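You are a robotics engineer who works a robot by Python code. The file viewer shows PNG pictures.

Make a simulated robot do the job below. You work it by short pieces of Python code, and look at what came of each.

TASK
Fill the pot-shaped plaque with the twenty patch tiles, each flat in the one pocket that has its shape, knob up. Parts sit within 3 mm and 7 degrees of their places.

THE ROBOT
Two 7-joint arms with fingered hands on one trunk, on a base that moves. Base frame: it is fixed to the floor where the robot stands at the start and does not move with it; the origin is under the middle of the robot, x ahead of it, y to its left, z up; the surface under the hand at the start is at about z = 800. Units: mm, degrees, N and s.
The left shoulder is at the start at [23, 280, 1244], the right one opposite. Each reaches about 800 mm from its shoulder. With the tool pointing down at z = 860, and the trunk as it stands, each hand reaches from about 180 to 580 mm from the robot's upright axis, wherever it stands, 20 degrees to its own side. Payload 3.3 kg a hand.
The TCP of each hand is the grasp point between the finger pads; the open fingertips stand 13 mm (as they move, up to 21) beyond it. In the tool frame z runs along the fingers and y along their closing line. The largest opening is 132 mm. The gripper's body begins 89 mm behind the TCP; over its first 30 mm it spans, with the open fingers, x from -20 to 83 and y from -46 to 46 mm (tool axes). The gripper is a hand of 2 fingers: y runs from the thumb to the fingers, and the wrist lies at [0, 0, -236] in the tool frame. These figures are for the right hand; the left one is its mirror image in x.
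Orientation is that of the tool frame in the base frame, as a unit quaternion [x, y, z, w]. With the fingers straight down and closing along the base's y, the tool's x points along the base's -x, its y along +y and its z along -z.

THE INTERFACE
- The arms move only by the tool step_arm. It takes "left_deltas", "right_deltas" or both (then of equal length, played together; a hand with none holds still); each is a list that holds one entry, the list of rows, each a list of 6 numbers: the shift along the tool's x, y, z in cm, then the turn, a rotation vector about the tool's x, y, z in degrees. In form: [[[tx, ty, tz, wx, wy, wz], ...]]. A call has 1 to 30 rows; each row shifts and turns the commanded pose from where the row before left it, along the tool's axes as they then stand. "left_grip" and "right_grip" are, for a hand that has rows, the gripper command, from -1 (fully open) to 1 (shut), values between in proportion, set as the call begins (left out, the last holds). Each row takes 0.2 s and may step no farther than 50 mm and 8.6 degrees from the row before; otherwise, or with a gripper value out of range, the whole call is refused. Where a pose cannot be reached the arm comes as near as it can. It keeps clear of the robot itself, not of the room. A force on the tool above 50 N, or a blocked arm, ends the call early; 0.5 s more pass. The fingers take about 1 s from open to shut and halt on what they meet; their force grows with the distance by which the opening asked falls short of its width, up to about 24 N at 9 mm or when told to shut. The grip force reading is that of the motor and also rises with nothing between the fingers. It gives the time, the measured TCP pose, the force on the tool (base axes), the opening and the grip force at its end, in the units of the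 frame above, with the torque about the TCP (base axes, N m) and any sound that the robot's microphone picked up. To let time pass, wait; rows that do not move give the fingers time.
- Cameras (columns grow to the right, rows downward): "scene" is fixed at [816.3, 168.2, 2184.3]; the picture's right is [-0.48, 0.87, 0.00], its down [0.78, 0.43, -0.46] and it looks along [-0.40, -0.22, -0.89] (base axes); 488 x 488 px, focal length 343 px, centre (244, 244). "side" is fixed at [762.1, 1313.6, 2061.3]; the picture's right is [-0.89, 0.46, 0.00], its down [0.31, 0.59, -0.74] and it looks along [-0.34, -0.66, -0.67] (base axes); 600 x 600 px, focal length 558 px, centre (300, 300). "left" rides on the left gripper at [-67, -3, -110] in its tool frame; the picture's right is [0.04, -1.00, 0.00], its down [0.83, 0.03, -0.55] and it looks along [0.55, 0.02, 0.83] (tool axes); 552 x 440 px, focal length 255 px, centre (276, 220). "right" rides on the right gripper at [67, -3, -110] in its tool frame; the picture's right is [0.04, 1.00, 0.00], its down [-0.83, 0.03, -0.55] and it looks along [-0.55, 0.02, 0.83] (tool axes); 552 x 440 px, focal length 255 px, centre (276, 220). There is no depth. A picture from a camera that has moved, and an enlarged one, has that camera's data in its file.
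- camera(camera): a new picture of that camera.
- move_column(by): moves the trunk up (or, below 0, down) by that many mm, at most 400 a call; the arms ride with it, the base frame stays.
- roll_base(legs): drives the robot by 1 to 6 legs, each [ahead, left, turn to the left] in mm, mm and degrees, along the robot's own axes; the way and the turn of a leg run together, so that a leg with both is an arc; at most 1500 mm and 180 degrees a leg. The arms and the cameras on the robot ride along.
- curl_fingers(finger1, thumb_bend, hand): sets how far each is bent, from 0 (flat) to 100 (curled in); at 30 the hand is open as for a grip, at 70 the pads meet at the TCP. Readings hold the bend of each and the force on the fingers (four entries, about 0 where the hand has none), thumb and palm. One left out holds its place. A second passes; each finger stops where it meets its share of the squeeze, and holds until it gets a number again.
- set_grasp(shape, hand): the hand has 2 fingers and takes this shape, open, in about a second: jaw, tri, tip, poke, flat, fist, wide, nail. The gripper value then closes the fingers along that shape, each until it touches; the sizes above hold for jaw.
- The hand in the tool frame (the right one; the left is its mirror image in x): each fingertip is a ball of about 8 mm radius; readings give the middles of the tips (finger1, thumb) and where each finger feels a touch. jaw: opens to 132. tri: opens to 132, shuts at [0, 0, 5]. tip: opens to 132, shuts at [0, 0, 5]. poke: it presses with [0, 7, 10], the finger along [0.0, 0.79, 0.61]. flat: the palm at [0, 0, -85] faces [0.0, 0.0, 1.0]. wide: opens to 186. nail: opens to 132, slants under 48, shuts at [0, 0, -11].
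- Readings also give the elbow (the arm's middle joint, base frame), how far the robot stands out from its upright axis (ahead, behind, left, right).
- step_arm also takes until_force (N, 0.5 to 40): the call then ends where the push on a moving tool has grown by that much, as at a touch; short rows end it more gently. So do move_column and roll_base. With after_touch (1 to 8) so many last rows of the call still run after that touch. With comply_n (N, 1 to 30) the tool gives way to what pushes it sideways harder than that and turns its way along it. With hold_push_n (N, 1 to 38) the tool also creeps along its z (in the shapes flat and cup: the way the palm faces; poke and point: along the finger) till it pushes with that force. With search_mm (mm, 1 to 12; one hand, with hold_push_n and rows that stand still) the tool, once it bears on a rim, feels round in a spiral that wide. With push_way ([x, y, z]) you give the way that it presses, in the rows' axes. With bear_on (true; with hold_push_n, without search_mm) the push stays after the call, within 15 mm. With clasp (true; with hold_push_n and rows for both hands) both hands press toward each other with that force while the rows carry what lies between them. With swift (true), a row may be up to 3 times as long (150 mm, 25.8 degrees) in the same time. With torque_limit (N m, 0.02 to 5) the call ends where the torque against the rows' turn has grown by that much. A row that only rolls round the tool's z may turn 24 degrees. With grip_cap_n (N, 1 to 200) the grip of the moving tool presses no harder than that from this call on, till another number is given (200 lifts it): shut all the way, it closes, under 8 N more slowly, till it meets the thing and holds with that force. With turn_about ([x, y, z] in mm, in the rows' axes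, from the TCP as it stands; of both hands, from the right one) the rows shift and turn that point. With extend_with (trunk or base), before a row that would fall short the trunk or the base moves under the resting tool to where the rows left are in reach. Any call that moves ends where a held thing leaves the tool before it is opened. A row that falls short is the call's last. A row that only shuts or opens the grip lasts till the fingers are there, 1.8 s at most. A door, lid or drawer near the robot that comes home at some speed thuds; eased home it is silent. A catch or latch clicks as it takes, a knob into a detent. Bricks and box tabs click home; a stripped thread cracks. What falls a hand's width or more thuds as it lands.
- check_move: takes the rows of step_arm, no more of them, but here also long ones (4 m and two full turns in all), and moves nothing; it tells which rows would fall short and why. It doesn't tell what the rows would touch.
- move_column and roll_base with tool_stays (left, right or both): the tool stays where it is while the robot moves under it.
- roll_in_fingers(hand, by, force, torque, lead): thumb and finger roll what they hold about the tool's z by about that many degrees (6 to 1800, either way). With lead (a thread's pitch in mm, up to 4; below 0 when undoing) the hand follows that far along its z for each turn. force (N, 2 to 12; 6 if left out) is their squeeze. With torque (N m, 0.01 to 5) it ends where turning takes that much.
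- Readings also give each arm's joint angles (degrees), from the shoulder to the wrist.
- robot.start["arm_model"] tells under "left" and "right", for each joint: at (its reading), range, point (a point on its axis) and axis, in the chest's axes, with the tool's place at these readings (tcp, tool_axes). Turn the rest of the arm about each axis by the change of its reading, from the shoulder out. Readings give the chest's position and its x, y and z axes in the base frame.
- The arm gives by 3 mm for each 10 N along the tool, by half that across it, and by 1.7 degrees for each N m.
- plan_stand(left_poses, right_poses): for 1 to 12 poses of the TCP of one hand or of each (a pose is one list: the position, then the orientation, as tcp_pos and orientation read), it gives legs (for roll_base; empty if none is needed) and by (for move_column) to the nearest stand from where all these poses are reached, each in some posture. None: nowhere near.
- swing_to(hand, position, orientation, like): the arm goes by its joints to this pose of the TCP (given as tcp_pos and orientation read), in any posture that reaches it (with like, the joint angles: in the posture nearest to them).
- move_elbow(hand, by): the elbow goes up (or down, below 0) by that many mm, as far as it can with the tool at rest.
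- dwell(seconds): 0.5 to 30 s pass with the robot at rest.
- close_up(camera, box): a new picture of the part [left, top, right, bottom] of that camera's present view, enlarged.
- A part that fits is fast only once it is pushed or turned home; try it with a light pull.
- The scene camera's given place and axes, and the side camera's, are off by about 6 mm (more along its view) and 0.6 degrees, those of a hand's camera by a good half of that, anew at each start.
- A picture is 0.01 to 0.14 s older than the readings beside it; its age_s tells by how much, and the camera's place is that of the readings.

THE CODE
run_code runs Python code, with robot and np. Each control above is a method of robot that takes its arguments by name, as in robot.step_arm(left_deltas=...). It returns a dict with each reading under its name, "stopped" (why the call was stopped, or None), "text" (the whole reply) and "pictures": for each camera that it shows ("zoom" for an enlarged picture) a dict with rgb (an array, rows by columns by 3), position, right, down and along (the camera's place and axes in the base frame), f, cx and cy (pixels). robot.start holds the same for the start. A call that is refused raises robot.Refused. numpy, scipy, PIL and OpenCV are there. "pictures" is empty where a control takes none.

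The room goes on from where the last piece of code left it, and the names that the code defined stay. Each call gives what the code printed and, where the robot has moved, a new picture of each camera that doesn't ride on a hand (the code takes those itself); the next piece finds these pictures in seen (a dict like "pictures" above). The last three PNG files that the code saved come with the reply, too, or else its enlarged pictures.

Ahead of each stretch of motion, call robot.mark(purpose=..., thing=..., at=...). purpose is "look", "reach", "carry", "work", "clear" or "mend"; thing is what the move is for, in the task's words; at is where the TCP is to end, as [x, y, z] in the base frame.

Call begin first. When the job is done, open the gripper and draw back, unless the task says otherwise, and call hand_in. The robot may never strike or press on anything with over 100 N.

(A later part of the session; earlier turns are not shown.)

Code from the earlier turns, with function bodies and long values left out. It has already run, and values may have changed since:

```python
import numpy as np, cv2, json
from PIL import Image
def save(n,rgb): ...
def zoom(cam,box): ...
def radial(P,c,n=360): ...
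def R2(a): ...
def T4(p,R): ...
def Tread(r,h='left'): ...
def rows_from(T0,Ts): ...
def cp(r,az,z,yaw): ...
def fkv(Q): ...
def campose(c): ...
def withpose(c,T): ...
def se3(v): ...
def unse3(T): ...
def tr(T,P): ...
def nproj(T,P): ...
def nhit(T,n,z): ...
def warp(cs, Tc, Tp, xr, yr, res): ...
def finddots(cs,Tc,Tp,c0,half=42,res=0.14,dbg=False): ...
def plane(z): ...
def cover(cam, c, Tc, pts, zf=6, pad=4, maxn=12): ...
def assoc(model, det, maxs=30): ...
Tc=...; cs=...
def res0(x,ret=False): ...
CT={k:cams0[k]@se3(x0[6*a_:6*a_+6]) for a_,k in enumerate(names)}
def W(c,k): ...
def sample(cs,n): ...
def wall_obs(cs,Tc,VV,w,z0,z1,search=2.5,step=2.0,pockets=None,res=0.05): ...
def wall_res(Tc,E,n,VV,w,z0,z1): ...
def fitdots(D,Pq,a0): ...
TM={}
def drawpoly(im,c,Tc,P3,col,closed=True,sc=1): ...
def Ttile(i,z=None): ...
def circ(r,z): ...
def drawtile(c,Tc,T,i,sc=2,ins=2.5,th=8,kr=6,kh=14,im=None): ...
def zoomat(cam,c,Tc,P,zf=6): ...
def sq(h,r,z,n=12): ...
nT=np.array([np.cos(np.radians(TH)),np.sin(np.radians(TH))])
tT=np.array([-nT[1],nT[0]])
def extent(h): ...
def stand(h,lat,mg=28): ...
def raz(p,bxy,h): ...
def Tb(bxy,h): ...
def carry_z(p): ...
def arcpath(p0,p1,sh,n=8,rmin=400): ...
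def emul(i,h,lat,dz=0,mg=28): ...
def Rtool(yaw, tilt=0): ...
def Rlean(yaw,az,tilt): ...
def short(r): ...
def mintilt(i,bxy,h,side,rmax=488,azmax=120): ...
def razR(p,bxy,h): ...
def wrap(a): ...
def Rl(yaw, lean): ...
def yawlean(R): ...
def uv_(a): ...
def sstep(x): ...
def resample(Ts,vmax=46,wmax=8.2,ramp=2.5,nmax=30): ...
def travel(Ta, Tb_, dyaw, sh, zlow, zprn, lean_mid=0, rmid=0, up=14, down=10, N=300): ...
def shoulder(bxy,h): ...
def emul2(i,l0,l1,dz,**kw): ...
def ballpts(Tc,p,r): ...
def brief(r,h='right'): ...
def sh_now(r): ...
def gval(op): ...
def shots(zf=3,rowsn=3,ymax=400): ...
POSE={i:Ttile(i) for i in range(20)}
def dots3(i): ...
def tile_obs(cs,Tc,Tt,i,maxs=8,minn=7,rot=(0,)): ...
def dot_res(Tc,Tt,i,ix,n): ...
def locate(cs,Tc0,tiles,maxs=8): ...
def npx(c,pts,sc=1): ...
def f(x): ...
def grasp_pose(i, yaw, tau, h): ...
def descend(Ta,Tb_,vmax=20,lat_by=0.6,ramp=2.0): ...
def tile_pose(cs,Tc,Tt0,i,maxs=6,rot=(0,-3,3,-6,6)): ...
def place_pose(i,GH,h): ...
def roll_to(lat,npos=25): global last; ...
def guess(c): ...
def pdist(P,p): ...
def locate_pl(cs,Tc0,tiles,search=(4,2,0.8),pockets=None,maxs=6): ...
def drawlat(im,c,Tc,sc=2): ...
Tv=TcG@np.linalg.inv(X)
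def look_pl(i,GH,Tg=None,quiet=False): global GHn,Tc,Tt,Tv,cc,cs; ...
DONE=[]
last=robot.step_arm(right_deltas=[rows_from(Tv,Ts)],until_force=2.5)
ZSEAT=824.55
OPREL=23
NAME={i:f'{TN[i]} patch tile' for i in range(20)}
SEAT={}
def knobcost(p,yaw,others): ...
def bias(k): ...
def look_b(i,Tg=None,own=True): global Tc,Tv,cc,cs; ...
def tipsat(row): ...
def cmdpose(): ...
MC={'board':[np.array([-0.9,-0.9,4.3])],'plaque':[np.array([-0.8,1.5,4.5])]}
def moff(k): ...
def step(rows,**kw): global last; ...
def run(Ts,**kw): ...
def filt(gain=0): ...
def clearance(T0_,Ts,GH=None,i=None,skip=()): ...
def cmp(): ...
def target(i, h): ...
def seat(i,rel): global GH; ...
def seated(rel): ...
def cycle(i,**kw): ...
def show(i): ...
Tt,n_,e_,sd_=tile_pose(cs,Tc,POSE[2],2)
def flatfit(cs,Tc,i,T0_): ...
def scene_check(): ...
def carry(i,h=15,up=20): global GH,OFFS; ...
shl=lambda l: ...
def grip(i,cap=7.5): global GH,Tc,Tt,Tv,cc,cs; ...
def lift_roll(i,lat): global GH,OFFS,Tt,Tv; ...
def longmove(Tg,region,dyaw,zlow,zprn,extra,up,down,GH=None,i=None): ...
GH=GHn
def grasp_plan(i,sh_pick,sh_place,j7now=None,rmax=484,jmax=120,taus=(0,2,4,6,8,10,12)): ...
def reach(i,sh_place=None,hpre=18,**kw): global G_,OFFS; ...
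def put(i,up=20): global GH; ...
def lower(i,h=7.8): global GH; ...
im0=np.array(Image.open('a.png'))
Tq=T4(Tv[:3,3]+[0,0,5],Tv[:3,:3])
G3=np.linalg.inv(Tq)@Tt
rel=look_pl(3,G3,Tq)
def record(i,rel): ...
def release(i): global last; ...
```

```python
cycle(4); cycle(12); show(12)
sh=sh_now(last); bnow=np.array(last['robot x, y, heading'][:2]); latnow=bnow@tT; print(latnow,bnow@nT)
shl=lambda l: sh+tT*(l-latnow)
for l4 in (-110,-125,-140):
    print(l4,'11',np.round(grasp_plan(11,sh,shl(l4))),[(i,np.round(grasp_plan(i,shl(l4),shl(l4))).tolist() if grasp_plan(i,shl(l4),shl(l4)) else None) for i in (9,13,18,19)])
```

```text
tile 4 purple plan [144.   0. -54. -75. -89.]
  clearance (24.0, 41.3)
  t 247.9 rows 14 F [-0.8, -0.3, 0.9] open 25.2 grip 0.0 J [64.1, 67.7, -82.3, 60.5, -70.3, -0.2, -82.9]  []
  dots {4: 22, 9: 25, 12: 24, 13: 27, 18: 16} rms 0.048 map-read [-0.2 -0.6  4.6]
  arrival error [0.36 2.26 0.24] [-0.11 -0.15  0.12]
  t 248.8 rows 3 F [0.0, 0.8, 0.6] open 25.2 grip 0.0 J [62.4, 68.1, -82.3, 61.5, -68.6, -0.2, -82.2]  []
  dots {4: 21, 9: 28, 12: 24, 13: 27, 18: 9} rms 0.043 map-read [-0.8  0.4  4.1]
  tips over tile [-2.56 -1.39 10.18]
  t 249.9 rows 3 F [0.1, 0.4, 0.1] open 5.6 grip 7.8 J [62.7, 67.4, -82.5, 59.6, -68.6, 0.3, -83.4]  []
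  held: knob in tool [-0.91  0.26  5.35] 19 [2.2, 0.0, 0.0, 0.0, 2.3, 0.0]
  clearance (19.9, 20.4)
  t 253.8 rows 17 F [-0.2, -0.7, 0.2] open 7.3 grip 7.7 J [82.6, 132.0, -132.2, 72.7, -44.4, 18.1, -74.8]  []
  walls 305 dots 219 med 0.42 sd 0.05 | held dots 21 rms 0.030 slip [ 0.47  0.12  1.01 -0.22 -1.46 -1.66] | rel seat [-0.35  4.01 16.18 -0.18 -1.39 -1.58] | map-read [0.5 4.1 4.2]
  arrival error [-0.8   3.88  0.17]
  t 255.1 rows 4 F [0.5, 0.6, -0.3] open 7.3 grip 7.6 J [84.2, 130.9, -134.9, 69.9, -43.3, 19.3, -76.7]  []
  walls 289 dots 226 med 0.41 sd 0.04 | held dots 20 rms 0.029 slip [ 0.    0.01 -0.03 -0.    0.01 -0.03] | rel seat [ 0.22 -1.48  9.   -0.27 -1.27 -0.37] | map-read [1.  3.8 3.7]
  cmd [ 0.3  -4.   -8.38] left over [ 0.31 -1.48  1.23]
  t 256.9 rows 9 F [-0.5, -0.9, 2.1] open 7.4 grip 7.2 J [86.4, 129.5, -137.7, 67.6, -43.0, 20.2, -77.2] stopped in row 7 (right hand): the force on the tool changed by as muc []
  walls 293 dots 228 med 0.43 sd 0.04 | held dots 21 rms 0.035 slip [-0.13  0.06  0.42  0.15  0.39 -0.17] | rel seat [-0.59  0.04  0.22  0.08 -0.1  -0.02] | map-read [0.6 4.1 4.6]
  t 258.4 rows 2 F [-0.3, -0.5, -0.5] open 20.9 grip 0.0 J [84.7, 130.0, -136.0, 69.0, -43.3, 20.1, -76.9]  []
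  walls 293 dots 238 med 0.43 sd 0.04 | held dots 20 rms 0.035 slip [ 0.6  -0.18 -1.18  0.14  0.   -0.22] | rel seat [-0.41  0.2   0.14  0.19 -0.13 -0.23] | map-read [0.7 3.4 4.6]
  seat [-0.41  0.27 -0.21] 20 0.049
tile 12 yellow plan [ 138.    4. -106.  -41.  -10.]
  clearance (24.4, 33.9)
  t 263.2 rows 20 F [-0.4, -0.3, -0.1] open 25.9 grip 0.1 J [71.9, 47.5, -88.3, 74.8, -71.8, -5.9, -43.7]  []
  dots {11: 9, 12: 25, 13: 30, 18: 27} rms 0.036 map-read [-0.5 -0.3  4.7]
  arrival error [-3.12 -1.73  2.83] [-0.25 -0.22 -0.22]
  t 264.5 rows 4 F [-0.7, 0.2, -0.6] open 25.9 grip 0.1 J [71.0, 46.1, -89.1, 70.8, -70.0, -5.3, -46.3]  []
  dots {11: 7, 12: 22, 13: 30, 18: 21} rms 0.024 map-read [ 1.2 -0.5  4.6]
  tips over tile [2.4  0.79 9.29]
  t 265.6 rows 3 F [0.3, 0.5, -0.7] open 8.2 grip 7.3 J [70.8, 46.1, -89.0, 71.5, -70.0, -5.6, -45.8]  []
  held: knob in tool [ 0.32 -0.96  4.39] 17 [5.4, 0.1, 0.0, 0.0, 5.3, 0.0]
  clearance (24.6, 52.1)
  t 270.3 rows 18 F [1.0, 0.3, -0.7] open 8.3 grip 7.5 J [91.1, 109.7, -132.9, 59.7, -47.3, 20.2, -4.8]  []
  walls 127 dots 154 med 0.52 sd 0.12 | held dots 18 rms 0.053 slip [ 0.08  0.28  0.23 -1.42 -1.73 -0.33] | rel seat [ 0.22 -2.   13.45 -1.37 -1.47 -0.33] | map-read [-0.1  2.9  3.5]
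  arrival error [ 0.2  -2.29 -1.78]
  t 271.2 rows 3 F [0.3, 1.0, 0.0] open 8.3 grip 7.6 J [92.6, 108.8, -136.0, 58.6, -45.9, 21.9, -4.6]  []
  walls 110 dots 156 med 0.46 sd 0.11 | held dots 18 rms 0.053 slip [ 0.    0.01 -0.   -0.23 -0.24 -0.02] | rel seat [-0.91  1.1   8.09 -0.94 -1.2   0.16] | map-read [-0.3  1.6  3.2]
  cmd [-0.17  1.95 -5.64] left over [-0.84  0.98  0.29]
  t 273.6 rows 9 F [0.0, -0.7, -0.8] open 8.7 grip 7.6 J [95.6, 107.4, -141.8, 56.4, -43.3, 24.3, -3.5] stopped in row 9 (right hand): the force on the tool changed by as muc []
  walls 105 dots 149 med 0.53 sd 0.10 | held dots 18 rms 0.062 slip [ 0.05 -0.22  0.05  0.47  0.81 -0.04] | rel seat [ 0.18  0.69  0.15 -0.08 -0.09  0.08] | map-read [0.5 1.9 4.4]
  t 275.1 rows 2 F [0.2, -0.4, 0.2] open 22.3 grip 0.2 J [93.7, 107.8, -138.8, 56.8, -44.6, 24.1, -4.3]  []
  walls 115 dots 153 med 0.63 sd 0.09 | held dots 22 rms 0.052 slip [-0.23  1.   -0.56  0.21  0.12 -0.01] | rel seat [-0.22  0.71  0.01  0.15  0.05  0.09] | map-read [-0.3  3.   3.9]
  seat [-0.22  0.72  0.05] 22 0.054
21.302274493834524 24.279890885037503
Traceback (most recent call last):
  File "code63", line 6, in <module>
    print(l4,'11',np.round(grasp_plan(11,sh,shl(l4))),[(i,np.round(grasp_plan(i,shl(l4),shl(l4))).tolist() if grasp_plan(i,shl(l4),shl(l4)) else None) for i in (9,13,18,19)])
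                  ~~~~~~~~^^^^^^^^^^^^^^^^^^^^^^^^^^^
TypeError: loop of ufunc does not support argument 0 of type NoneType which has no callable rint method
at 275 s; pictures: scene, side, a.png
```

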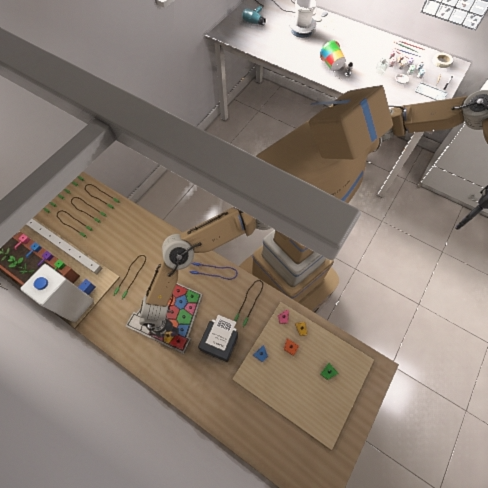

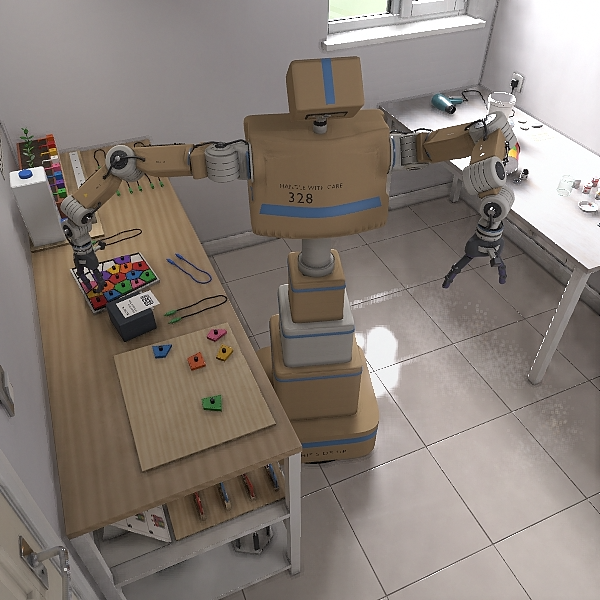

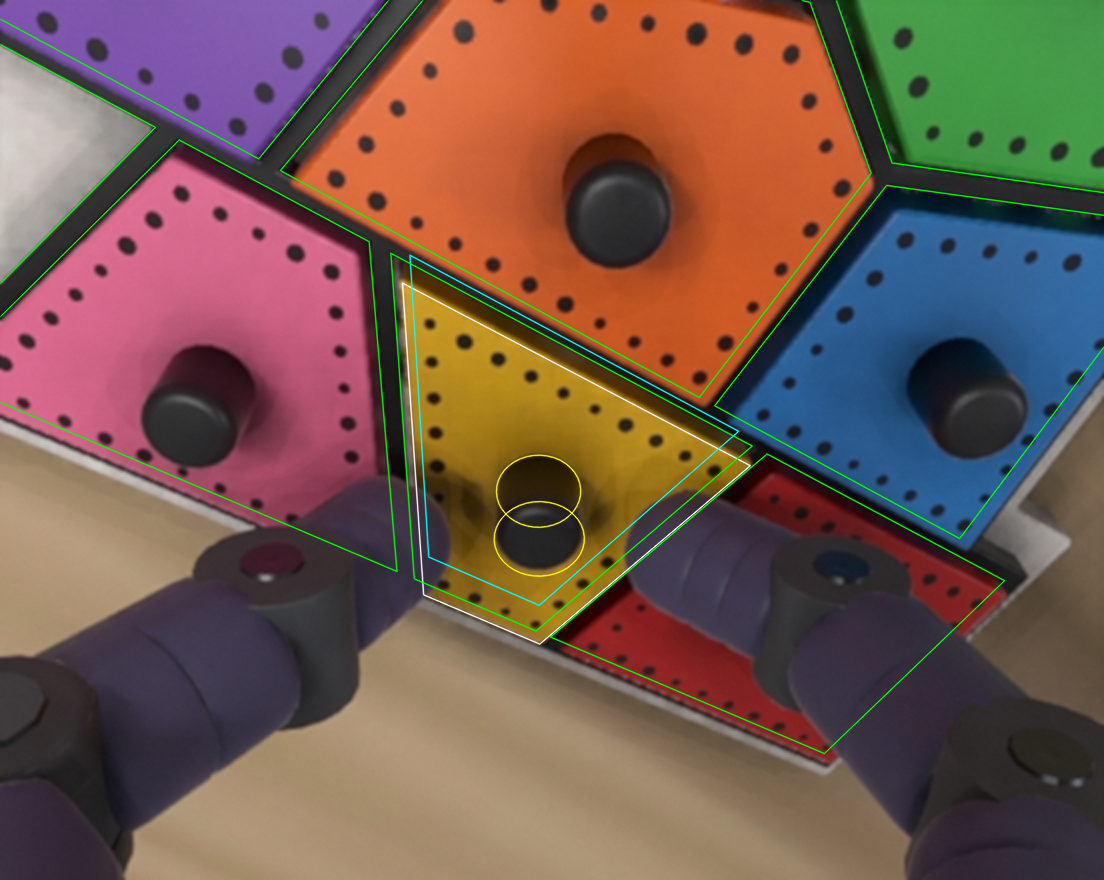

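```python
for l4 in (-110,-125,-140,-150):
    s4=shl(l4); print(l4,s4.round(),[(i,int(np.hypot(*(TM[i]['src']-(sh if i==11 else s4)))),int(np.hypot(*(TM[i]['c']-s4))),int(69-np.degrees(np.arctan2(*(TM[i]['c']-s4)[::-1])))) for i in (11,9,13,18,19)])
    for i in (11,9,13,18,19):
        g=grasp_plan(i,sh if i==11 else s4,s4,rmax=491,taus=(0,2,4,6,8,10,12,14)); print('   ',i,None if g is None else np.round(g))
scene_check(); save('a.png',np.zeros((8,8,3)))
```

```text
-110 [ 286. -195.] [(11, 499, 445, 91), (9, 450, 470, 85), (13, 469, 494, 90), (18, 437, 315, 99), (19, 359, 405, 93)]
    11 None
    9 [ 87.   6. -65.  -0.   5.]
    13 [ 147.   12. -171.  -49.   48.]
    18 [ 111.    0. -134.    2.   37.]
    19 [ 114.    0. -127.   -4.   33.]
-125 [ 285. -210.] [(11, 499, 441, 89), (9, 461, 467, 83), (13, 483, 490, 88), (18, 451, 308, 97), (19, 373, 400, 91)]
    11 [  6.   4. 108. 101. -91.]
    9 [ 39.   4. -65.  51.  57.]
    13 [ 147.   10. -171.  -48.   49.]
    18 [ 111.    0. -134.    3.   39.]
    19 [ 114.    0. -127.   -4.   35.]
-140 [ 283. -225.] [(11, 499, 437, 87), (9, 473, 465, 81), (13, 496, 486, 87), (18, 465, 303, 94), (19, 387, 395, 89)]
    11 [ 12.   4. 108.  95. -95.]
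    9 [ 84.   4. -65.   6.  12.]
    13 [ 138.   10. -171.  -38.   61.]
    18 [ 156.    0. -134.  -41.   -3.]
    19 [ 114.    0. -127.   -3.   38.]
-150 [ 283. -235.] [(11, 499, 435, 86), (9, 481, 464, 80), (13, 505, 484, 86), (18, 475, 299, 92), (19, 397, 393, 88)]
    11 [ 12.   4. 108.  95. -94.]
    9 [ 93.   4. -65.  -2.   4.]
    13 [ 126.   10. -171.  -25.   75.]
    18 [ 156.    0. -134.  -41.   -1.]
    19 [ 114.    0. -127.   -2.   39.]
  scene 0 (array([-0.47, -0.41,  0.  ]), 30, np.float64(0.056)) hand [-0.5  -0.35 -0.  ]
  scene 1 (array([0.73, 0.87, 0.  ]), 24, np.float64(0.048)) hand [ 0.73  0.87 -0.01]
  scene 2 (array([0.61, 0.3 , 0.08]), 19, np.float64(0.062)) hand [0.55 0.31 0.04]
  scene 16 (array([ 0.57, -0.35,  0.01]), 28, np.float64(0.043)) hand [ 0.43 -0.39  0.  ]
  scene 8 (array([-0.23, -0.41, -0.11]), 33, np.float64(0.051)) hand [ 0.53  0.03 -0.08]
  scene 6 (array([-0.2 , -0.39, -0.25]), 25, np.float64(0.068)) hand [-0.31 -0.48 -0.21]
  scene 5 (array([0.34, 0.59, 0.07]), 8, np.float64(0.037)) hand [ 0.36 -0.04 -0.25]
  scene 15 (array([-0.55,  0.  ,  0.01]), 8, np.float64(0.058)) hand [-0.62 -0.12  0.04]
  scene 10 None hand [-0.57  0.42  0.04]
  scene 17 None hand [-0.62 -0.07 -0.07]
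  scene 3 (array([ 0.53, -0.53,  0.03]), 24, np.float64(0.046)) hand [ 0.34 -0.64  0.05]
  scene 7 None hand [ 0.55  0.39 -0.05]
  scene 14 (array([ 0.11,  0.62, -0.05]), 29, np.float64(0.042)) hand [-0.06  0.62 -0.09]
  scene 4 None hand [-0.41  0.27 -0.21]
  scene 12 (array([-0.17,  0.74, -0.1 ]), 11, np.float64(0.036)) hand [-0.22  0.72  0.05]
at 275 s; pictures: a.png
```

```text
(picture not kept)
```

```python
def refresh():
    cs_=[zoom('scene',[124,273,205,354])]; ch=[]
    for k in DONE:
        r=flatfit(cs_,CT['scene'],k,POSE[k])
        if r is None or r[2]<12 or r[3]>0.1: continue
        T=r[0].copy(); T[:2,3]-=[0.08,0.03]; d=T[:2,3]-POSE[k][:2,3]
        if np.hypot(*d)>0.25: ch.append((k,d.round(2).tolist())); POSE[k]=T
    print('  landmarks updated',ch)
reach(11,sh_place=shl(-128),rmax=491); refresh(); grip(11); lift_roll(11,-128); put(11,up=0); show(11)
```

```text
tile 11 green plan [  9.   4. 108.  98. -94.]
  clearance (114.8, 43.5)
  t 279.4 rows 19 F [-0.4, 0.1, -0.3] open 26.2 grip 0.1 J [79.0, 9.4, -123.9, 17.6, -64.8, 25.4, 78.5]  []
  dots {11: 25} rms 0.024 map-read [ 0.9 -2.9  3.6]
  arrival error [1.22 1.83 0.86] [0.24 0.29 0.06]
  landmarks updated [(8, [-0.84, -0.47]), (5, [-0.1, 0.63]), (10, [0.31, -0.59])]
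  t 280.7 rows 4 F [-0.2, -0.7, 0.2] open 26.2 grip 0.2 J [77.9, 9.6, -123.0, 17.5, -64.0, 24.4, 78.4]  []
  dots {11: 21} rms 0.019 map-read [ 1.3 -2.2  4.4]
  tips over tile [ 0.56 -0.52 10.25]
  t 281.9 rows 3 F [0.6, -0.6, -0.1] open 7.9 grip 7.6 J [77.8, 9.3, -125.0, 17.5, -63.0, 26.0, 79.7]  []
  held: knob in tool [ 0.52 -0.83  4.68] 19 [3.8, 0.0, 0.0, 0.1, 3.7, 0.1]
  t 283.5 rows 5 F [0.2, 0.9, -0.4] open 8.0 grip 7.5 J [83.4, 18.3, -107.5, 32.9, -72.4, 8.6, 77.7]  []
t 285.5 stop None | pos [531.0, 224.2, 875.1] q [-0.077, 0.996, 0.001, 0.034] F [0.8, 0.1, -0.3] open 8.0 grip 7.7 J [83.4, 18.4, -107.5, 33.1, -72.4, 8.6, 77.7] base [14.9, -122.6, 68.3]
  dots {9: 22, 13: 17, 18: 12} rms 0.032 map-read [ 2.5 -0.9  2.5]
  slip [-1.02 -0.54  0.32  0.23  0.05 -0.76] 19
  clearance (24.7, 21.4)
  t 289.6 rows 18 F [0.2, 0.4, -0.5] open 7.9 grip 8.0 J [93.0, 108.1, -131.6, 58.4, -54.8, 22.2, -92.1]  []
  walls 108 dots 223 med 0.30 sd 0.05 | held dots 19 rms 0.035 slip [-0.07  0.38 -0.02  0.2  -0.18 -1.42] | rel seat [ 1.45  1.84 15.86  0.1   0.02 -1.78] | map-read [0.  4.1 3.6]
  arrival error [1.57 1.48 0.88]
  t 290.6 rows 4 F [-0.6, 0.3, -0.1] open 7.9 grip 7.1 J [98.0, 108.1, -136.9, 56.9, -54.0, 21.9, -95.0]  []
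  walls 105 dots 239 med 0.28 sd 0.04 | held dots 19 rms 0.042 slip [ 0.01 -0.01  0.    0.02 -0.01 -0.05] | rel seat [-0.38 -0.7   7.03  0.21 -0.18  0.3 ] | map-read [-1.2  3.2  3.7]
  cmd [-1.45 -1.85 -8.06] left over [-0.43 -0.69 -0.77]
  t 292.0 rows 9 F [0.3, -0.5, 0.5] open 7.8 grip 7.2 J [98.4, 108.0, -137.8, 57.2, -53.3, 21.8, -94.4] stopped in row 4 (right hand): the force on the tool changed by as muc []
  walls 99 dots 234 med 0.28 sd 0.04 | held dots 18 rms 0.017 slip [ 0.11 -0.19  0.07 -0.   -0.21 -0.2 ] | rel seat [-0.44  0.54  4.68  0.17 -0.46  0.1 ] | map-read [0.4 2.9 4. ]
Traceback (most recent call last):
  File "code65", line 10, in <module>
    reach(11,sh_place=shl(-128),rmax=491); refresh(); grip(11); lift_roll(11,-128); put(11,up=0); show(11)
                                                                                    ~~~^^^^^^^^^
  File "code59", line 34, in put
    rel=seat(i,rel); assert seated(rel),'not seated'
                            ~~~~~~^^^^^
AssertionError: not seated
at 292 s; pictures: scene, side, 2219_zoom.png, 2220_zoom.png, 2221_zoom.png
```

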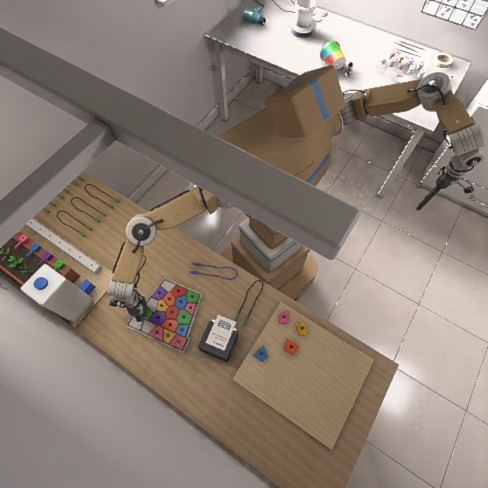

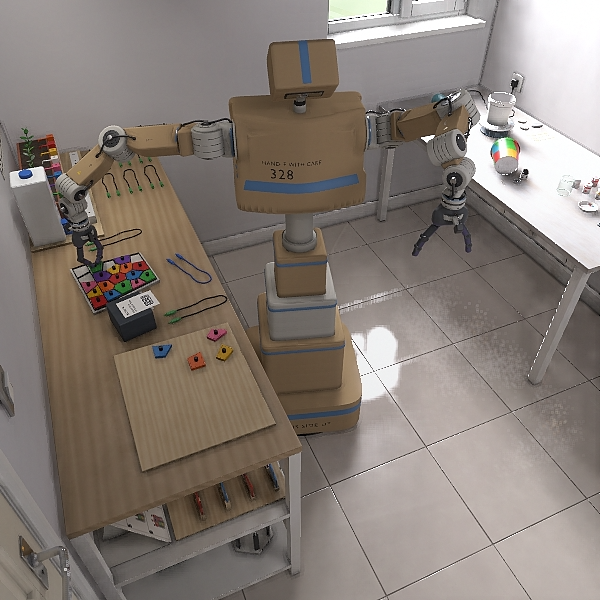

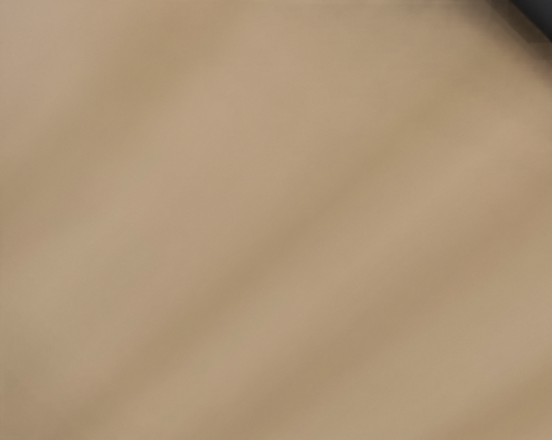

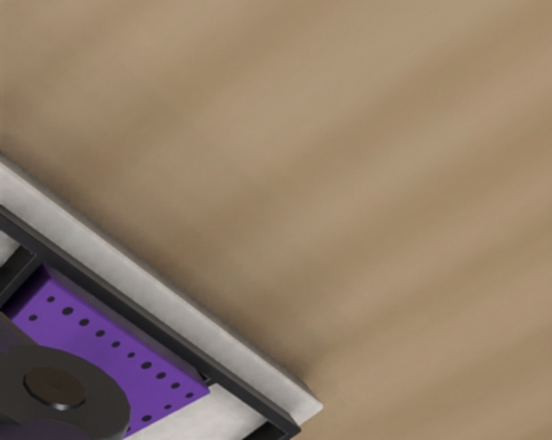

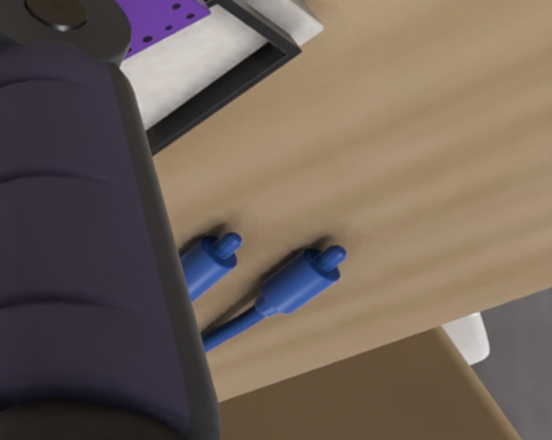

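```python
def reseat(i):
    global GH
    rel=unse3(np.linalg.inv(T4([*TM[i]['c'],ZSEAT],np.eye(3)))@Tt)
    robot.mark(purpose='carry',thing=NAME[i]+' to its pocket in the plaque',at=place_pose(i,GH,0)[:3,3].round().tolist())
    hs=[rel[2]+0.2]+[h for h in (3.8,2.0,0.8,-0.2,-1.1,-2.0,-2.8) if h<rel[2]-0.5]
    run([target(i,h) for h in hs],until_force=3.0); rel=look_pl(i,GH); GH=GHn; return rel
rel=reseat(11); show(11)
```

```text
t 293.8 rows 8 F [0.8, 0.2, 0.4] open 7.8 grip 7.1 J [99.7, 107.4, -140.8, 56.2, -51.9, 22.9, -93.5] stopped in row 7 (right hand): the force on the tool changed by as muc []
  walls 111 dots 233 med 0.27 sd 0.04 | held dots 19 rms 0.033 slip [-0.16  0.18 -0.06 -0.06  0.35  0.4 ] | rel seat [-0.35 -0.73  0.2   0.11 -0.03  0.02] | map-read [-0.4  4.4  4.7]
at 294 s; pictures: scene, side, a.png
```

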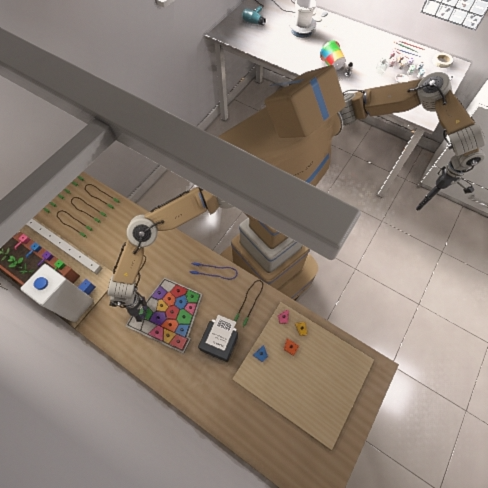

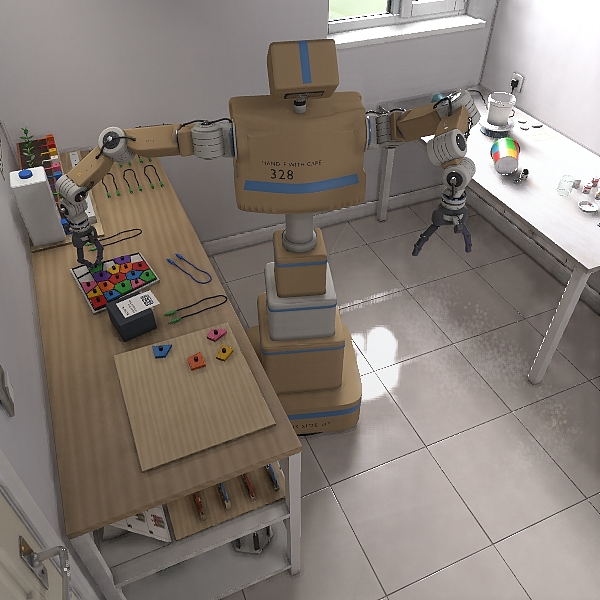

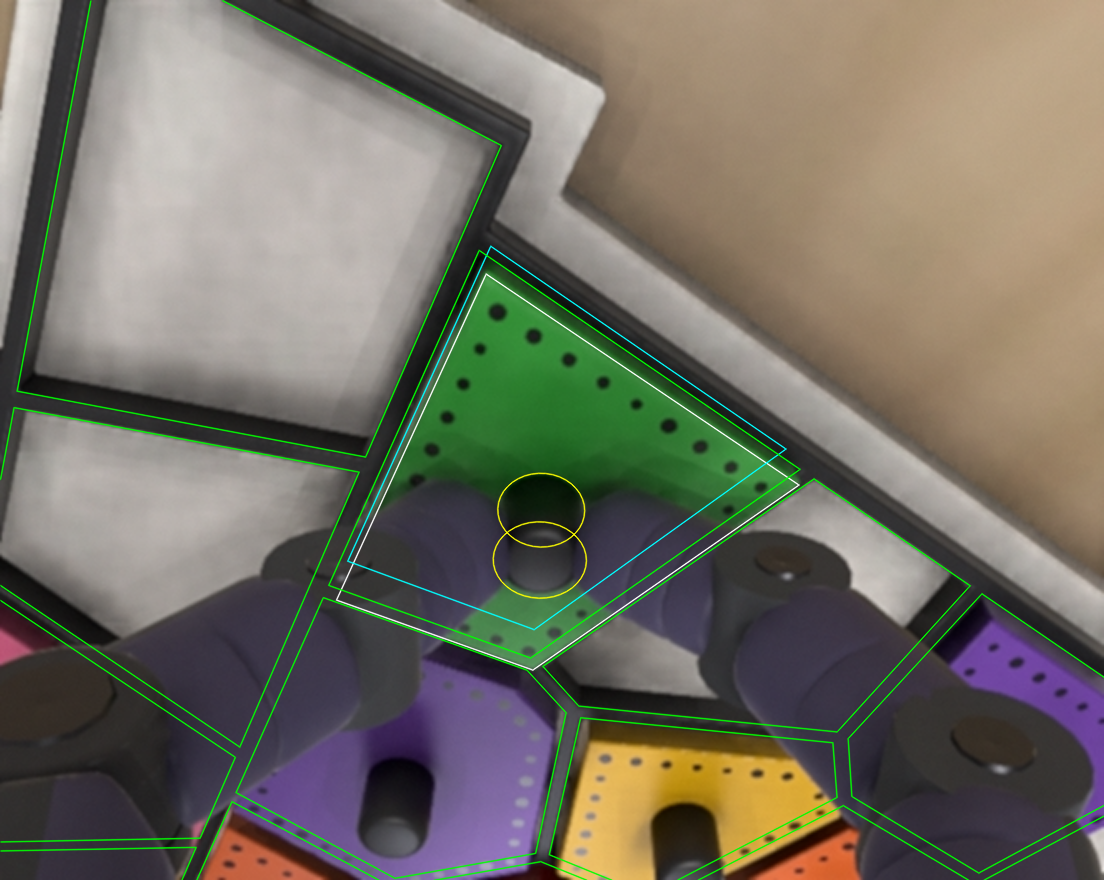

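```python
def put(i,up=20):
    global GH
    rel=carry(i,up=up); rel=lower(i,9.5 if last['right_joint angles'][2]<-142 else 7.8)
    if np.hypot(*rel[:2])>2.0 or rel[2]<6.2 or rel[2]>9.3:
        Tq=target(i,7.2); run([Tq]); rel=look_pl(i,GH,Tq); GH=GHn
    rel=seat(i,rel)
    if not seated(rel) and rel[2]<6.5 and np.hypot(*rel[:2])<2 and np.hypot(rel[3],rel[4])<2.5: rel=reseat(i)
    assert seated(rel),'not seated'
    assert release(i),'not flat after release'
def cycle(i,**kw):
    reach(i,**kw); refresh(); grip(i); put(i)
assert seated(rel) and release(11)
cycle(13); show(13)
```

```text
t 295.2 rows 2 F [0.1, -0.3, 1.1] open 22.7 grip 0.1 J [98.2, 108.0, -138.2, 56.9, -52.9, 22.3, -94.1]  []
  walls 94 dots 267 med 0.30 sd 0.04 | held dots 21 rms 0.024 slip [ 0.7   1.09  0.74 -0.06 -0.05 -0.03] | rel seat [-0.38 -0.69  0.14  0.03 -0.06 -0.  ] | map-read [0.3 3.4 3.7]
  seat [-0.41 -0.62  0.01] 21 0.031
tile 13 orange plan [ 147.   10. -171.  -47.   49.]
  clearance (23.8, 22.8)
  t 300.0 rows 18 F [-0.2, 0.5, 0.6] open 25.9 grip 0.1 J [79.3, 27.6, -108.3, 37.2, -62.7, 21.1, -63.1]  []
  dots {13: 24, 18: 23, 19: 26} rms 0.042 map-read [ 1.2 -0.2  3.7]
  arrival error [-1.4  -1.66  0.47] [-0.21 -0.06  0.02]
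  landmarks updated []
  t 301.1 rows 3 F [-0.1, -1.0, 0.9] open 25.9 grip 0.0 J [78.2, 24.6, -111.4, 31.4, -61.2, 25.1, -64.2]  []
  dots {13: 21, 18: 24, 19: 25} rms 0.044 map-read [ 1.5 -1.   4.4]
  tips over tile [ 1.1   0.53 10.72]
  t 302.2 rows 3 F [0.4, -0.6, -0.4] open 8.9 grip 7.4 J [78.1, 24.8, -111.1, 31.9, -61.2, 24.6, -64.1]  []
  held: knob in tool [ 0.14 -0.35  4.68] 19 [4.4, 0.0, 0.0, 0.1, 4.3, 0.1]
  clearance (23.1, 21.8)
  t 308.4 rows 25 F [-0.3, 0.4, -0.1] open 8.6 grip 7.6 J [87.6, 107.1, -129.9, 62.9, -45.3, 11.2, 55.5]  []
  walls 10 dots 83 med 0.18 sd 0.16 | held dots 19 rms 0.018 slip [-0.07 -0.4   0.13 -0.29  0.3  -0.61] | rel seat [-1.17  0.15 14.6  -0.33  0.62 -0.28] | map-read [-0.5  2.   4.6]
  arrival error [-1.02  0.56 -0.53]
  t 309.3 rows 3 F [1.5, 0.0, -0.6] open 8.6 grip 7.8 J [89.2, 105.9, -134.0, 61.8, -42.9, 12.2, 56.8]  []
  walls 0 dots 76 med 0.14 sd 0.16 | held dots 19 rms 0.018 slip [-0.   -0.   -0.01 -0.    0.01 -0.01] | rel seat [-0.43  0.41  6.85 -0.4   0.63 -0.27] | map-read [-2.   2.5  3.3]
  cmd [ 1.27 -0.1  -6.8 ] left over [-0.53  0.38 -0.94]
  t 311.5 rows 9 F [-1.7, 0.3, 1.8] open 8.2 grip 7.2 J [90.8, 104.6, -138.6, 60.3, -40.4, 13.8, 58.1] stopped in row 8 (right hand): the force on the tool changed by as muc []
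  walls 0 dots 74 med 0.16 sd 0.15 | held dots 19 rms 0.019 slip [-0.11  0.22  0.01  0.26 -0.11  0.31] | rel seat [ 0.59 -0.26  0.38 -0.1   0.51  0.02] | map-read [0.9 2.7 4.8]
  t 312.9 rows 2 F [-0.3, 0.0, -0.1] open 23.4 grip 0.0 J [89.3, 105.2, -135.0, 61.0, -42.2, 13.1, 57.1]  []
  walls 2 dots 76 med 0.17 sd 0.16 | held dots 23 rms 0.029 slip [-1.   -0.49 -1.1   0.04 -0.44 -0.04] | rel seat [ 0.51  0.27  0.18 -0.04  0.04  0.04] | map-read [-0.6  3.3  3.2]
  seat [0.63 0.21 0.06] 23 0.039
at 313 s; pictures: scene, side, a.png
```

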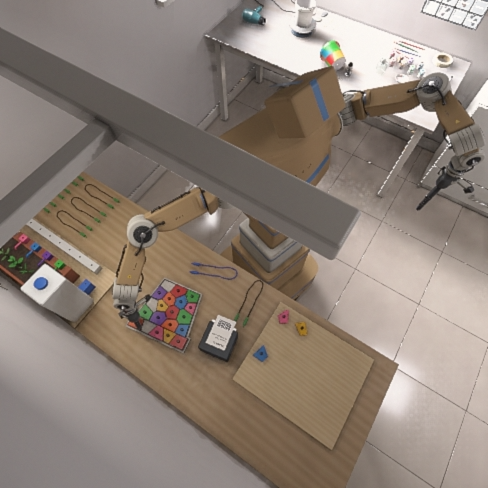

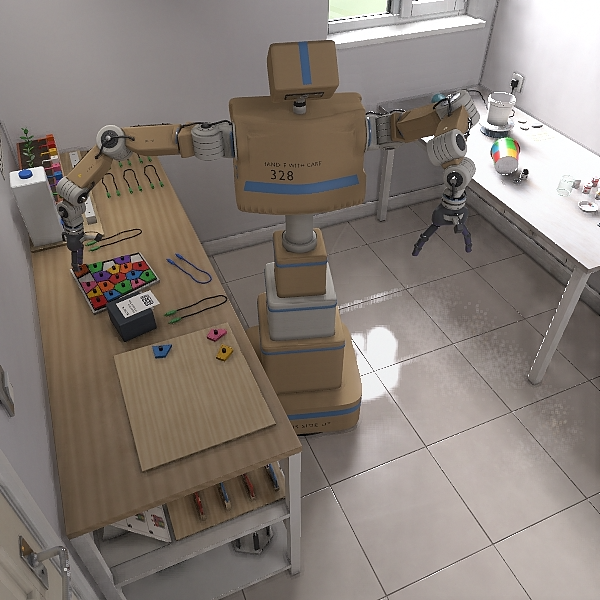

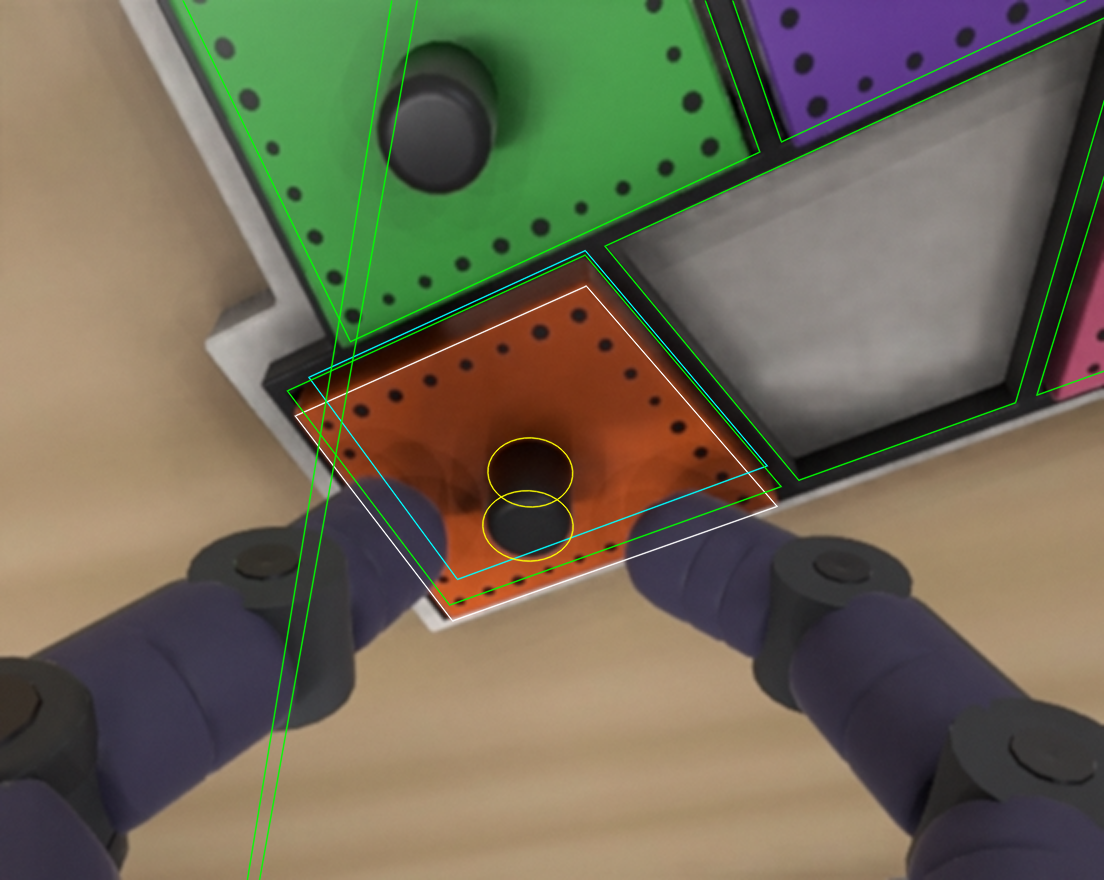

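```python
cycle(9); cycle(18); show(18)
```

```text
tile 9 blue plan [ 39.   4. -65.  51.  57.]
  clearance (23.8, 130.5)
  t 317.2 rows 16 F [-0.1, 0.9, 0.9] open 26.8 grip 0.0 J [81.2, 46.8, -107.5, 61.6, -62.5, 2.7, 47.1]  []
  dots {9: 24} rms 0.031 map-read [0.7 0.7 4.2]
  arrival error [ 1.27 -0.18 -1.22] [-0.09  0.26  0.03]
  landmarks updated []
  t 318.3 rows 3 F [-0.3, 0.8, -0.9] open 26.8 grip 0.2 J [80.3, 46.4, -107.5, 61.1, -61.8, 2.5, 47.2]  []
  dots {9: 22} rms 0.028 map-read [ 0.9 -0.9  3.8]
  tips over tile [-0.6 -0.2 10.8]
  t 319.3 rows 3 F [-0.5, 0.8, 0.5] open 8.1 grip 7.5 J [80.2, 46.1, -107.5, 60.7, -61.7, 2.7, 47.0]  []
  held: knob in tool [0.11 0.56 5.55] 19 [1.2, 0.1, 0.0, 0.0, 1.4, 0.0]
  clearance (22.8, 18.7)
  t 323.8 rows 17 F [0.5, 0.2, -1.2] open 9.1 grip 7.5 J [86.1, 100.9, -126.7, 61.3, -51.1, 15.7, 62.0]  []
  walls 19 dots 169 med 0.19 sd 0.10 | held dots 20 rms 0.038 slip [-0.   -0.24  1.05 -0.24  0.21 -2.4 ] | rel seat [ 0.76  0.05 16.78 -0.38  0.33 -2.28] | map-read [-1.2  3.7  4.8]
  arrival error [0.79 0.32 0.74]
  t 324.9 rows 4 F [0.5, -0.1, -0.6] open 9.1 grip 7.6 J [85.7, 99.6, -130.8, 61.1, -46.9, 17.5, 62.6]  []
  walls 15 dots 170 med 0.20 sd 0.09 | held dots 20 rms 0.036 slip [-0.01 -0.    0.    0.01  0.   -0.04] | rel seat [-0.64 -0.3   6.8  -0.47  0.52 -0.3 ] | map-read [-0.7  4.1  4.1]
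  cmd [-0.69 -0.   -8.99] left over [-0.65 -0.34 -1.  ]
  t 326.4 rows 9 F [-0.2, -1.3, 0.6] open 9.1 grip 7.7 J [84.7, 98.7, -132.8, 61.6, -43.4, 18.2, 64.5] stopped in row 5 (right hand): the force on the tool changed by as muc []
  walls 17 dots 167 med 0.19 sd 0.09 | held dots 20 rms 0.031 slip [-0.14 -0.3   0.16  2.4  -0.75 -0.15] | rel seat [-0.27  1.3   4.95  2.12 -0.6   0.04] | map-read [-0.2  3.2  3.5]
  t 328.4 rows 8 F [-1.9, 0.2, 1.2] open 10.9 grip 7.6 J [82.0, 95.7, -136.3, 59.9, -38.9, 20.9, 68.3] stopped in row 8 (right hand): the force on the tool changed by as muc []
  walls 11 dots 155 med 0.20 sd 0.09 | held dots 20 rms 0.028 slip [ 0.01  0.79  0.6  -0.92  0.2  -0.03] | rel seat [ 0.47 -0.21  0.35  0.14  0.05  0.04] | map-read [0.8 3.  4.3]
  t 329.9 rows 2 F [0.7, 0.4, -0.2] open 23.9 grip 0.0 J [82.3, 97.1, -133.1, 60.8, -42.1, 19.2, 66.1]  []
  walls 16 dots 161 med 0.20 sd 0.09 | held dots 24 rms 0.036 slip [ 0.5  -0.55 -0.73 -0.25 -0.05 -0.05] | rel seat [ 0.58 -0.17  0.12 -0.07 -0.08 -0.01] | map-read [-0.5  3.6  4.3]
  seat [ 0.64 -0.2   0.  ] 24 0.045
tile 18 yellow plan [  60.    0. -134.   54.   90.]
  clearance (23.2, 28.2)
  t 334.8 rows 19 F [0.5, 0.1, -0.5] open 24.7 grip 0.0 J [84.1, 21.4, -112.9, 58.7, -65.1, 7.2, 49.0]  []
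  dots {18: 26, 19: 16} rms 0.019 map-read [ 2.2 -0.2  3. ]
  arrival error [ 4.19 -0.79 -0.98] [ 0.22 -0.06  0.  ]
  landmarks updated []
  t 335.8 rows 3 F [-0.4, 0.6, 0.0] open 24.7 grip 0.2 J [83.2, 20.5, -112.9, 58.0, -64.6, 6.8, 49.4]  []
  dots {18: 24, 19: 17} rms 0.029 map-read [ 3.5 -0.2  3. ]
  tips over tile [-1.6   0.16 10.45]
  t 336.9 rows 3 F [0.3, 0.0, 0.4] open 8.5 grip 7.5 J [83.1, 20.7, -112.9, 58.0, -64.4, 6.8, 49.2]  []
  held: knob in tool [-0.68  1.28  4.48] 18 [2.6, 0.0, 0.0, 0.1, 2.7, 0.0]
  clearance (24.7, 21.4)
  t 342.0 rows 21 F [0.6, 0.6, -0.4] open 7.4 grip 3.2 J [87.8, 134.4, -121.2, 108.1, -58.1, -7.8, 113.2]  []
  walls 27 dots 238 med 0.26 sd 0.04 | held dots 18 rms 0.041 slip [ 0.17 -0.7  -0.19 -0.22  0.16 -1.77] | rel seat [-0.48 -1.4  15.17 -0.17  0.35 -1.48] | map-read [1.1 2.2 4.4]
  arrival error [-0.61 -0.73  0.36]
  t 343.3 rows 4 F [0.4, 0.1, -0.1] open 7.4 grip 3.7 J [88.9, 133.3, -123.3, 106.7, -56.9, -8.1, 112.0]  []
  walls 21 dots 233 med 0.25 sd 0.04 | held dots 18 rms 0.040 slip [ 0.01 -0.01 -0.01 -0.02  0.01 -0.02] | rel seat [ 0.85  0.33  7.27 -0.22  0.46 -0.49] | map-read [-0.9  2.5  3.8]
  cmd [ 0.52  1.39 -7.37] left over [ 0.81  0.34 -0.52]
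  t 345.5 rows 9 F [-0.7, -0.2, 1.7] open 8.4 grip 4.5 J [89.9, 133.3, -125.4, 105.9, -55.3, -8.7, 110.5] stopped in row 9 (right hand): the force on the tool changed by as muc []
  walls 16 dots 221 med 0.23 sd 0.04 | held dots 18 rms 0.040 slip [ 0.1  -0.05  0.33 -0.15 -0.19 -0.1 ] | rel seat [ 0.41 -0.48 -0.07 -0.18 -0.04 -0.09] | map-read [-0.4  3.7  3.8]
  t 347.0 rows 2 F [-0.8, -0.7, 0.3] open 23.9 grip 0.0 J [89.2, 133.5, -124.3, 106.8, -55.8, -8.6, 111.1]  []
  walls 15 dots 225 med 0.25 sd 0.04 | held dots 22 rms 0.032 slip [ 0.28 -0.54  0.84  0.04  0.15  0.05] | rel seat [ 0.53  0.15 -0.03 -0.13  0.07 -0.04] | map-read [0.3 2.6 4.4]
  seat [ 0.52  0.16 -0.02] 21 0.036
at 347 s; pictures: scene, side, a.png
```

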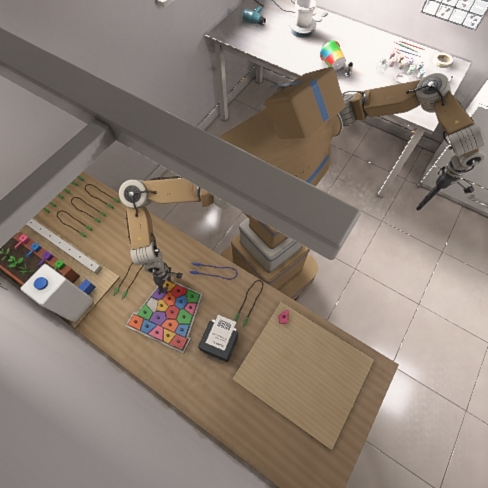

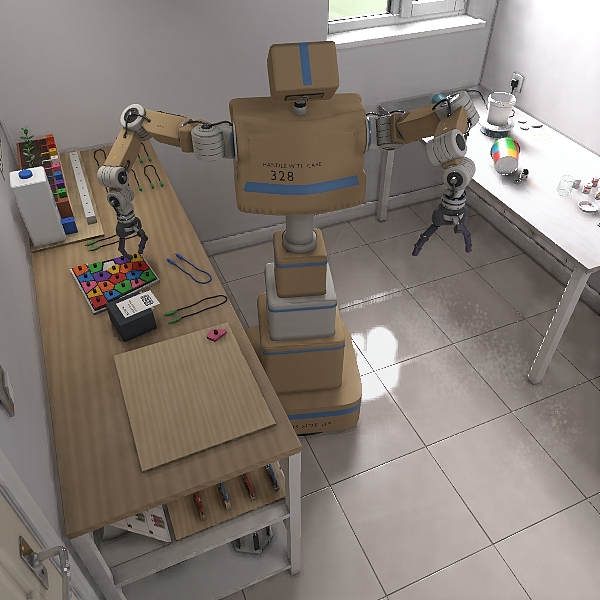

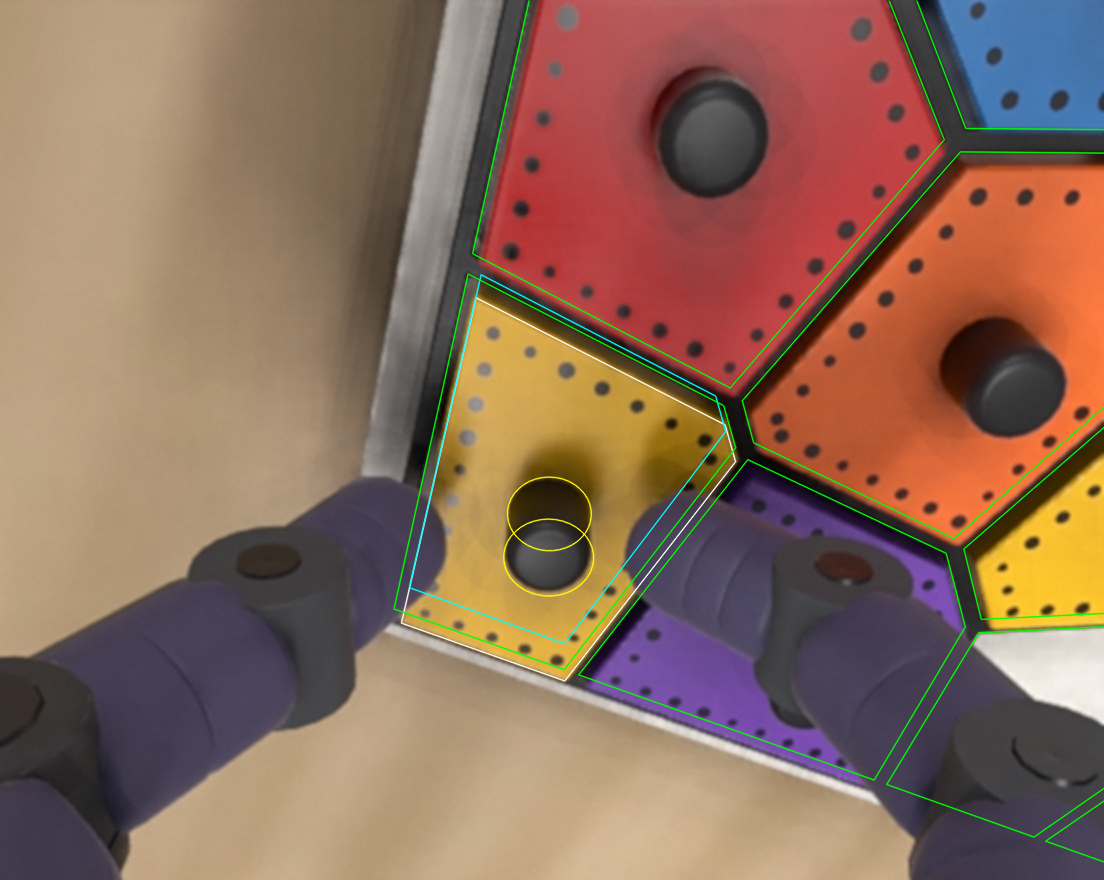

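```python
cycle(19); show(19); print(len(DONE))
```

```text
tile 19 pink plan [  63.    0. -127.   47.   87.]
  clearance (23.9, 22.3)
  t 352.1 rows 20 F [0.5, 0.3, -0.5] open 26.4 grip 0.1 J [85.5, 37.1, -113.0, 90.2, -64.0, -4.2, 59.2]  []
  dots {19: 24} rms 0.028 map-read [2.6 1.1 3.5]
  arrival error [-1.18 -0.25 -0.54] [0.12 0.26 0.32]
  landmarks updated []
  t 353.1 rows 3 F [0.0, -0.3, 0.9] open 26.4 grip 0.0 J [84.5, 36.8, -113.3, 88.8, -63.1, -4.4, 58.2]  []
  dots {19: 21} rms 0.020 map-read [3.6 0.8 3.5]
  tips over tile [ 0.54 -0.15  9.95]
  t 354.8 rows 3 F [-0.4, -0.1, 1.1] open 6.6 grip 7.4 J [84.4, 36.6, -113.3, 88.7, -63.1, -4.4, 58.2]  []
  held: knob in tool [-0.01  1.62  5.25] 18 [6.9, 0.0, 0.0, 0.0, 7.0, 0.1]
  clearance (24.1, 20.6)
  t 359.7 rows 19 F [-0.1, -0.2, -0.2] open 6.9 grip 7.5 J [89.4, 119.7, -121.7, 80.6, -57.9, 5.7, 93.7]  []
  walls 0 dots 248 med 0.22 sd 0.05 | held dots 18 rms 0.024 slip [ 0.16 -0.31 -0.06 -0.07  0.03 -0.25] | rel seat [-0.64 -2.24 14.96 -0.34  0.   -0.26] | map-read [-0.4  3.3  4.2]
  arrival error [-0.81 -1.86  0.03]
  t 360.9 rows 4 F [-0.6, 0.4, -0.1] open 6.9 grip 7.2 J [90.8, 118.7, -124.2, 79.8, -56.5, 5.6, 94.2]  []
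  walls 0 dots 262 med 0.22 sd 0.04 | held dots 18 rms 0.024 slip [ 0.    0.   -0.01 -0.01  0.05 -0.02] | rel seat [ 0.27  1.11  7.17 -0.35  0.04 -0.29] | map-read [-1.3  2.7  2.7]
  cmd [ 0.65  2.29 -7.16] left over [ 0.26  1.06 -0.62]
  t 362.9 rows 9 F [0.2, -0.5, -0.3] open 7.0 grip 7.5 J [91.7, 118.0, -126.5, 78.5, -55.2, 6.6, 93.5] stopped in row 7 (right hand): the force on the tool changed by as muc []
  walls 0 dots 242 med 0.21 sd 0.04 | held dots 18 rms 0.039 slip [ 0.28 -0.48  0.18 -2.1  -0.89 -0.27] | rel seat [-0.12  0.98  0.9  -2.06 -0.53 -0.04] | map-read [-0.5  2.7  4.4]
  t 364.4 rows 5 F [0.0, 0.4, 0.0] open 7.1 grip 7.3 J [92.0, 118.3, -127.1, 77.3, -54.5, 8.3, 92.3] stopped in row 5 (right hand): the force on the tool changed by as muc []
  walls 0 dots 243 med 0.22 sd 0.04 | held dots 18 rms 0.027 slip [-0.15  0.26  0.05  0.88  0.52 -0.12] | rel seat [ 0.27 -0.39  0.16 -0.09  0.09 -0.17] | map-read [-0.2  1.9  4. ]
  t 365.9 rows 2 F [0.5, 0.4, 0.0] open 23.2 grip 0.1 J [91.2, 118.6, -125.9, 77.9, -55.0, 8.1, 92.4]  []
  walls 0 dots 241 med 0.22 sd 0.04 | held dots 20 rms 0.018 slip [ 0.14 -0.02  1.38  0.   -0.14  0.16] | rel seat [ 0.05 -0.56  0.05 -0.1  -0.07 -0.02] | map-read [-1.1  2.2  5. ]
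  seat [ 0.06 -0.58 -0.01] 20 0.025
20
at 366 s; pictures: scene, side, a.png
```

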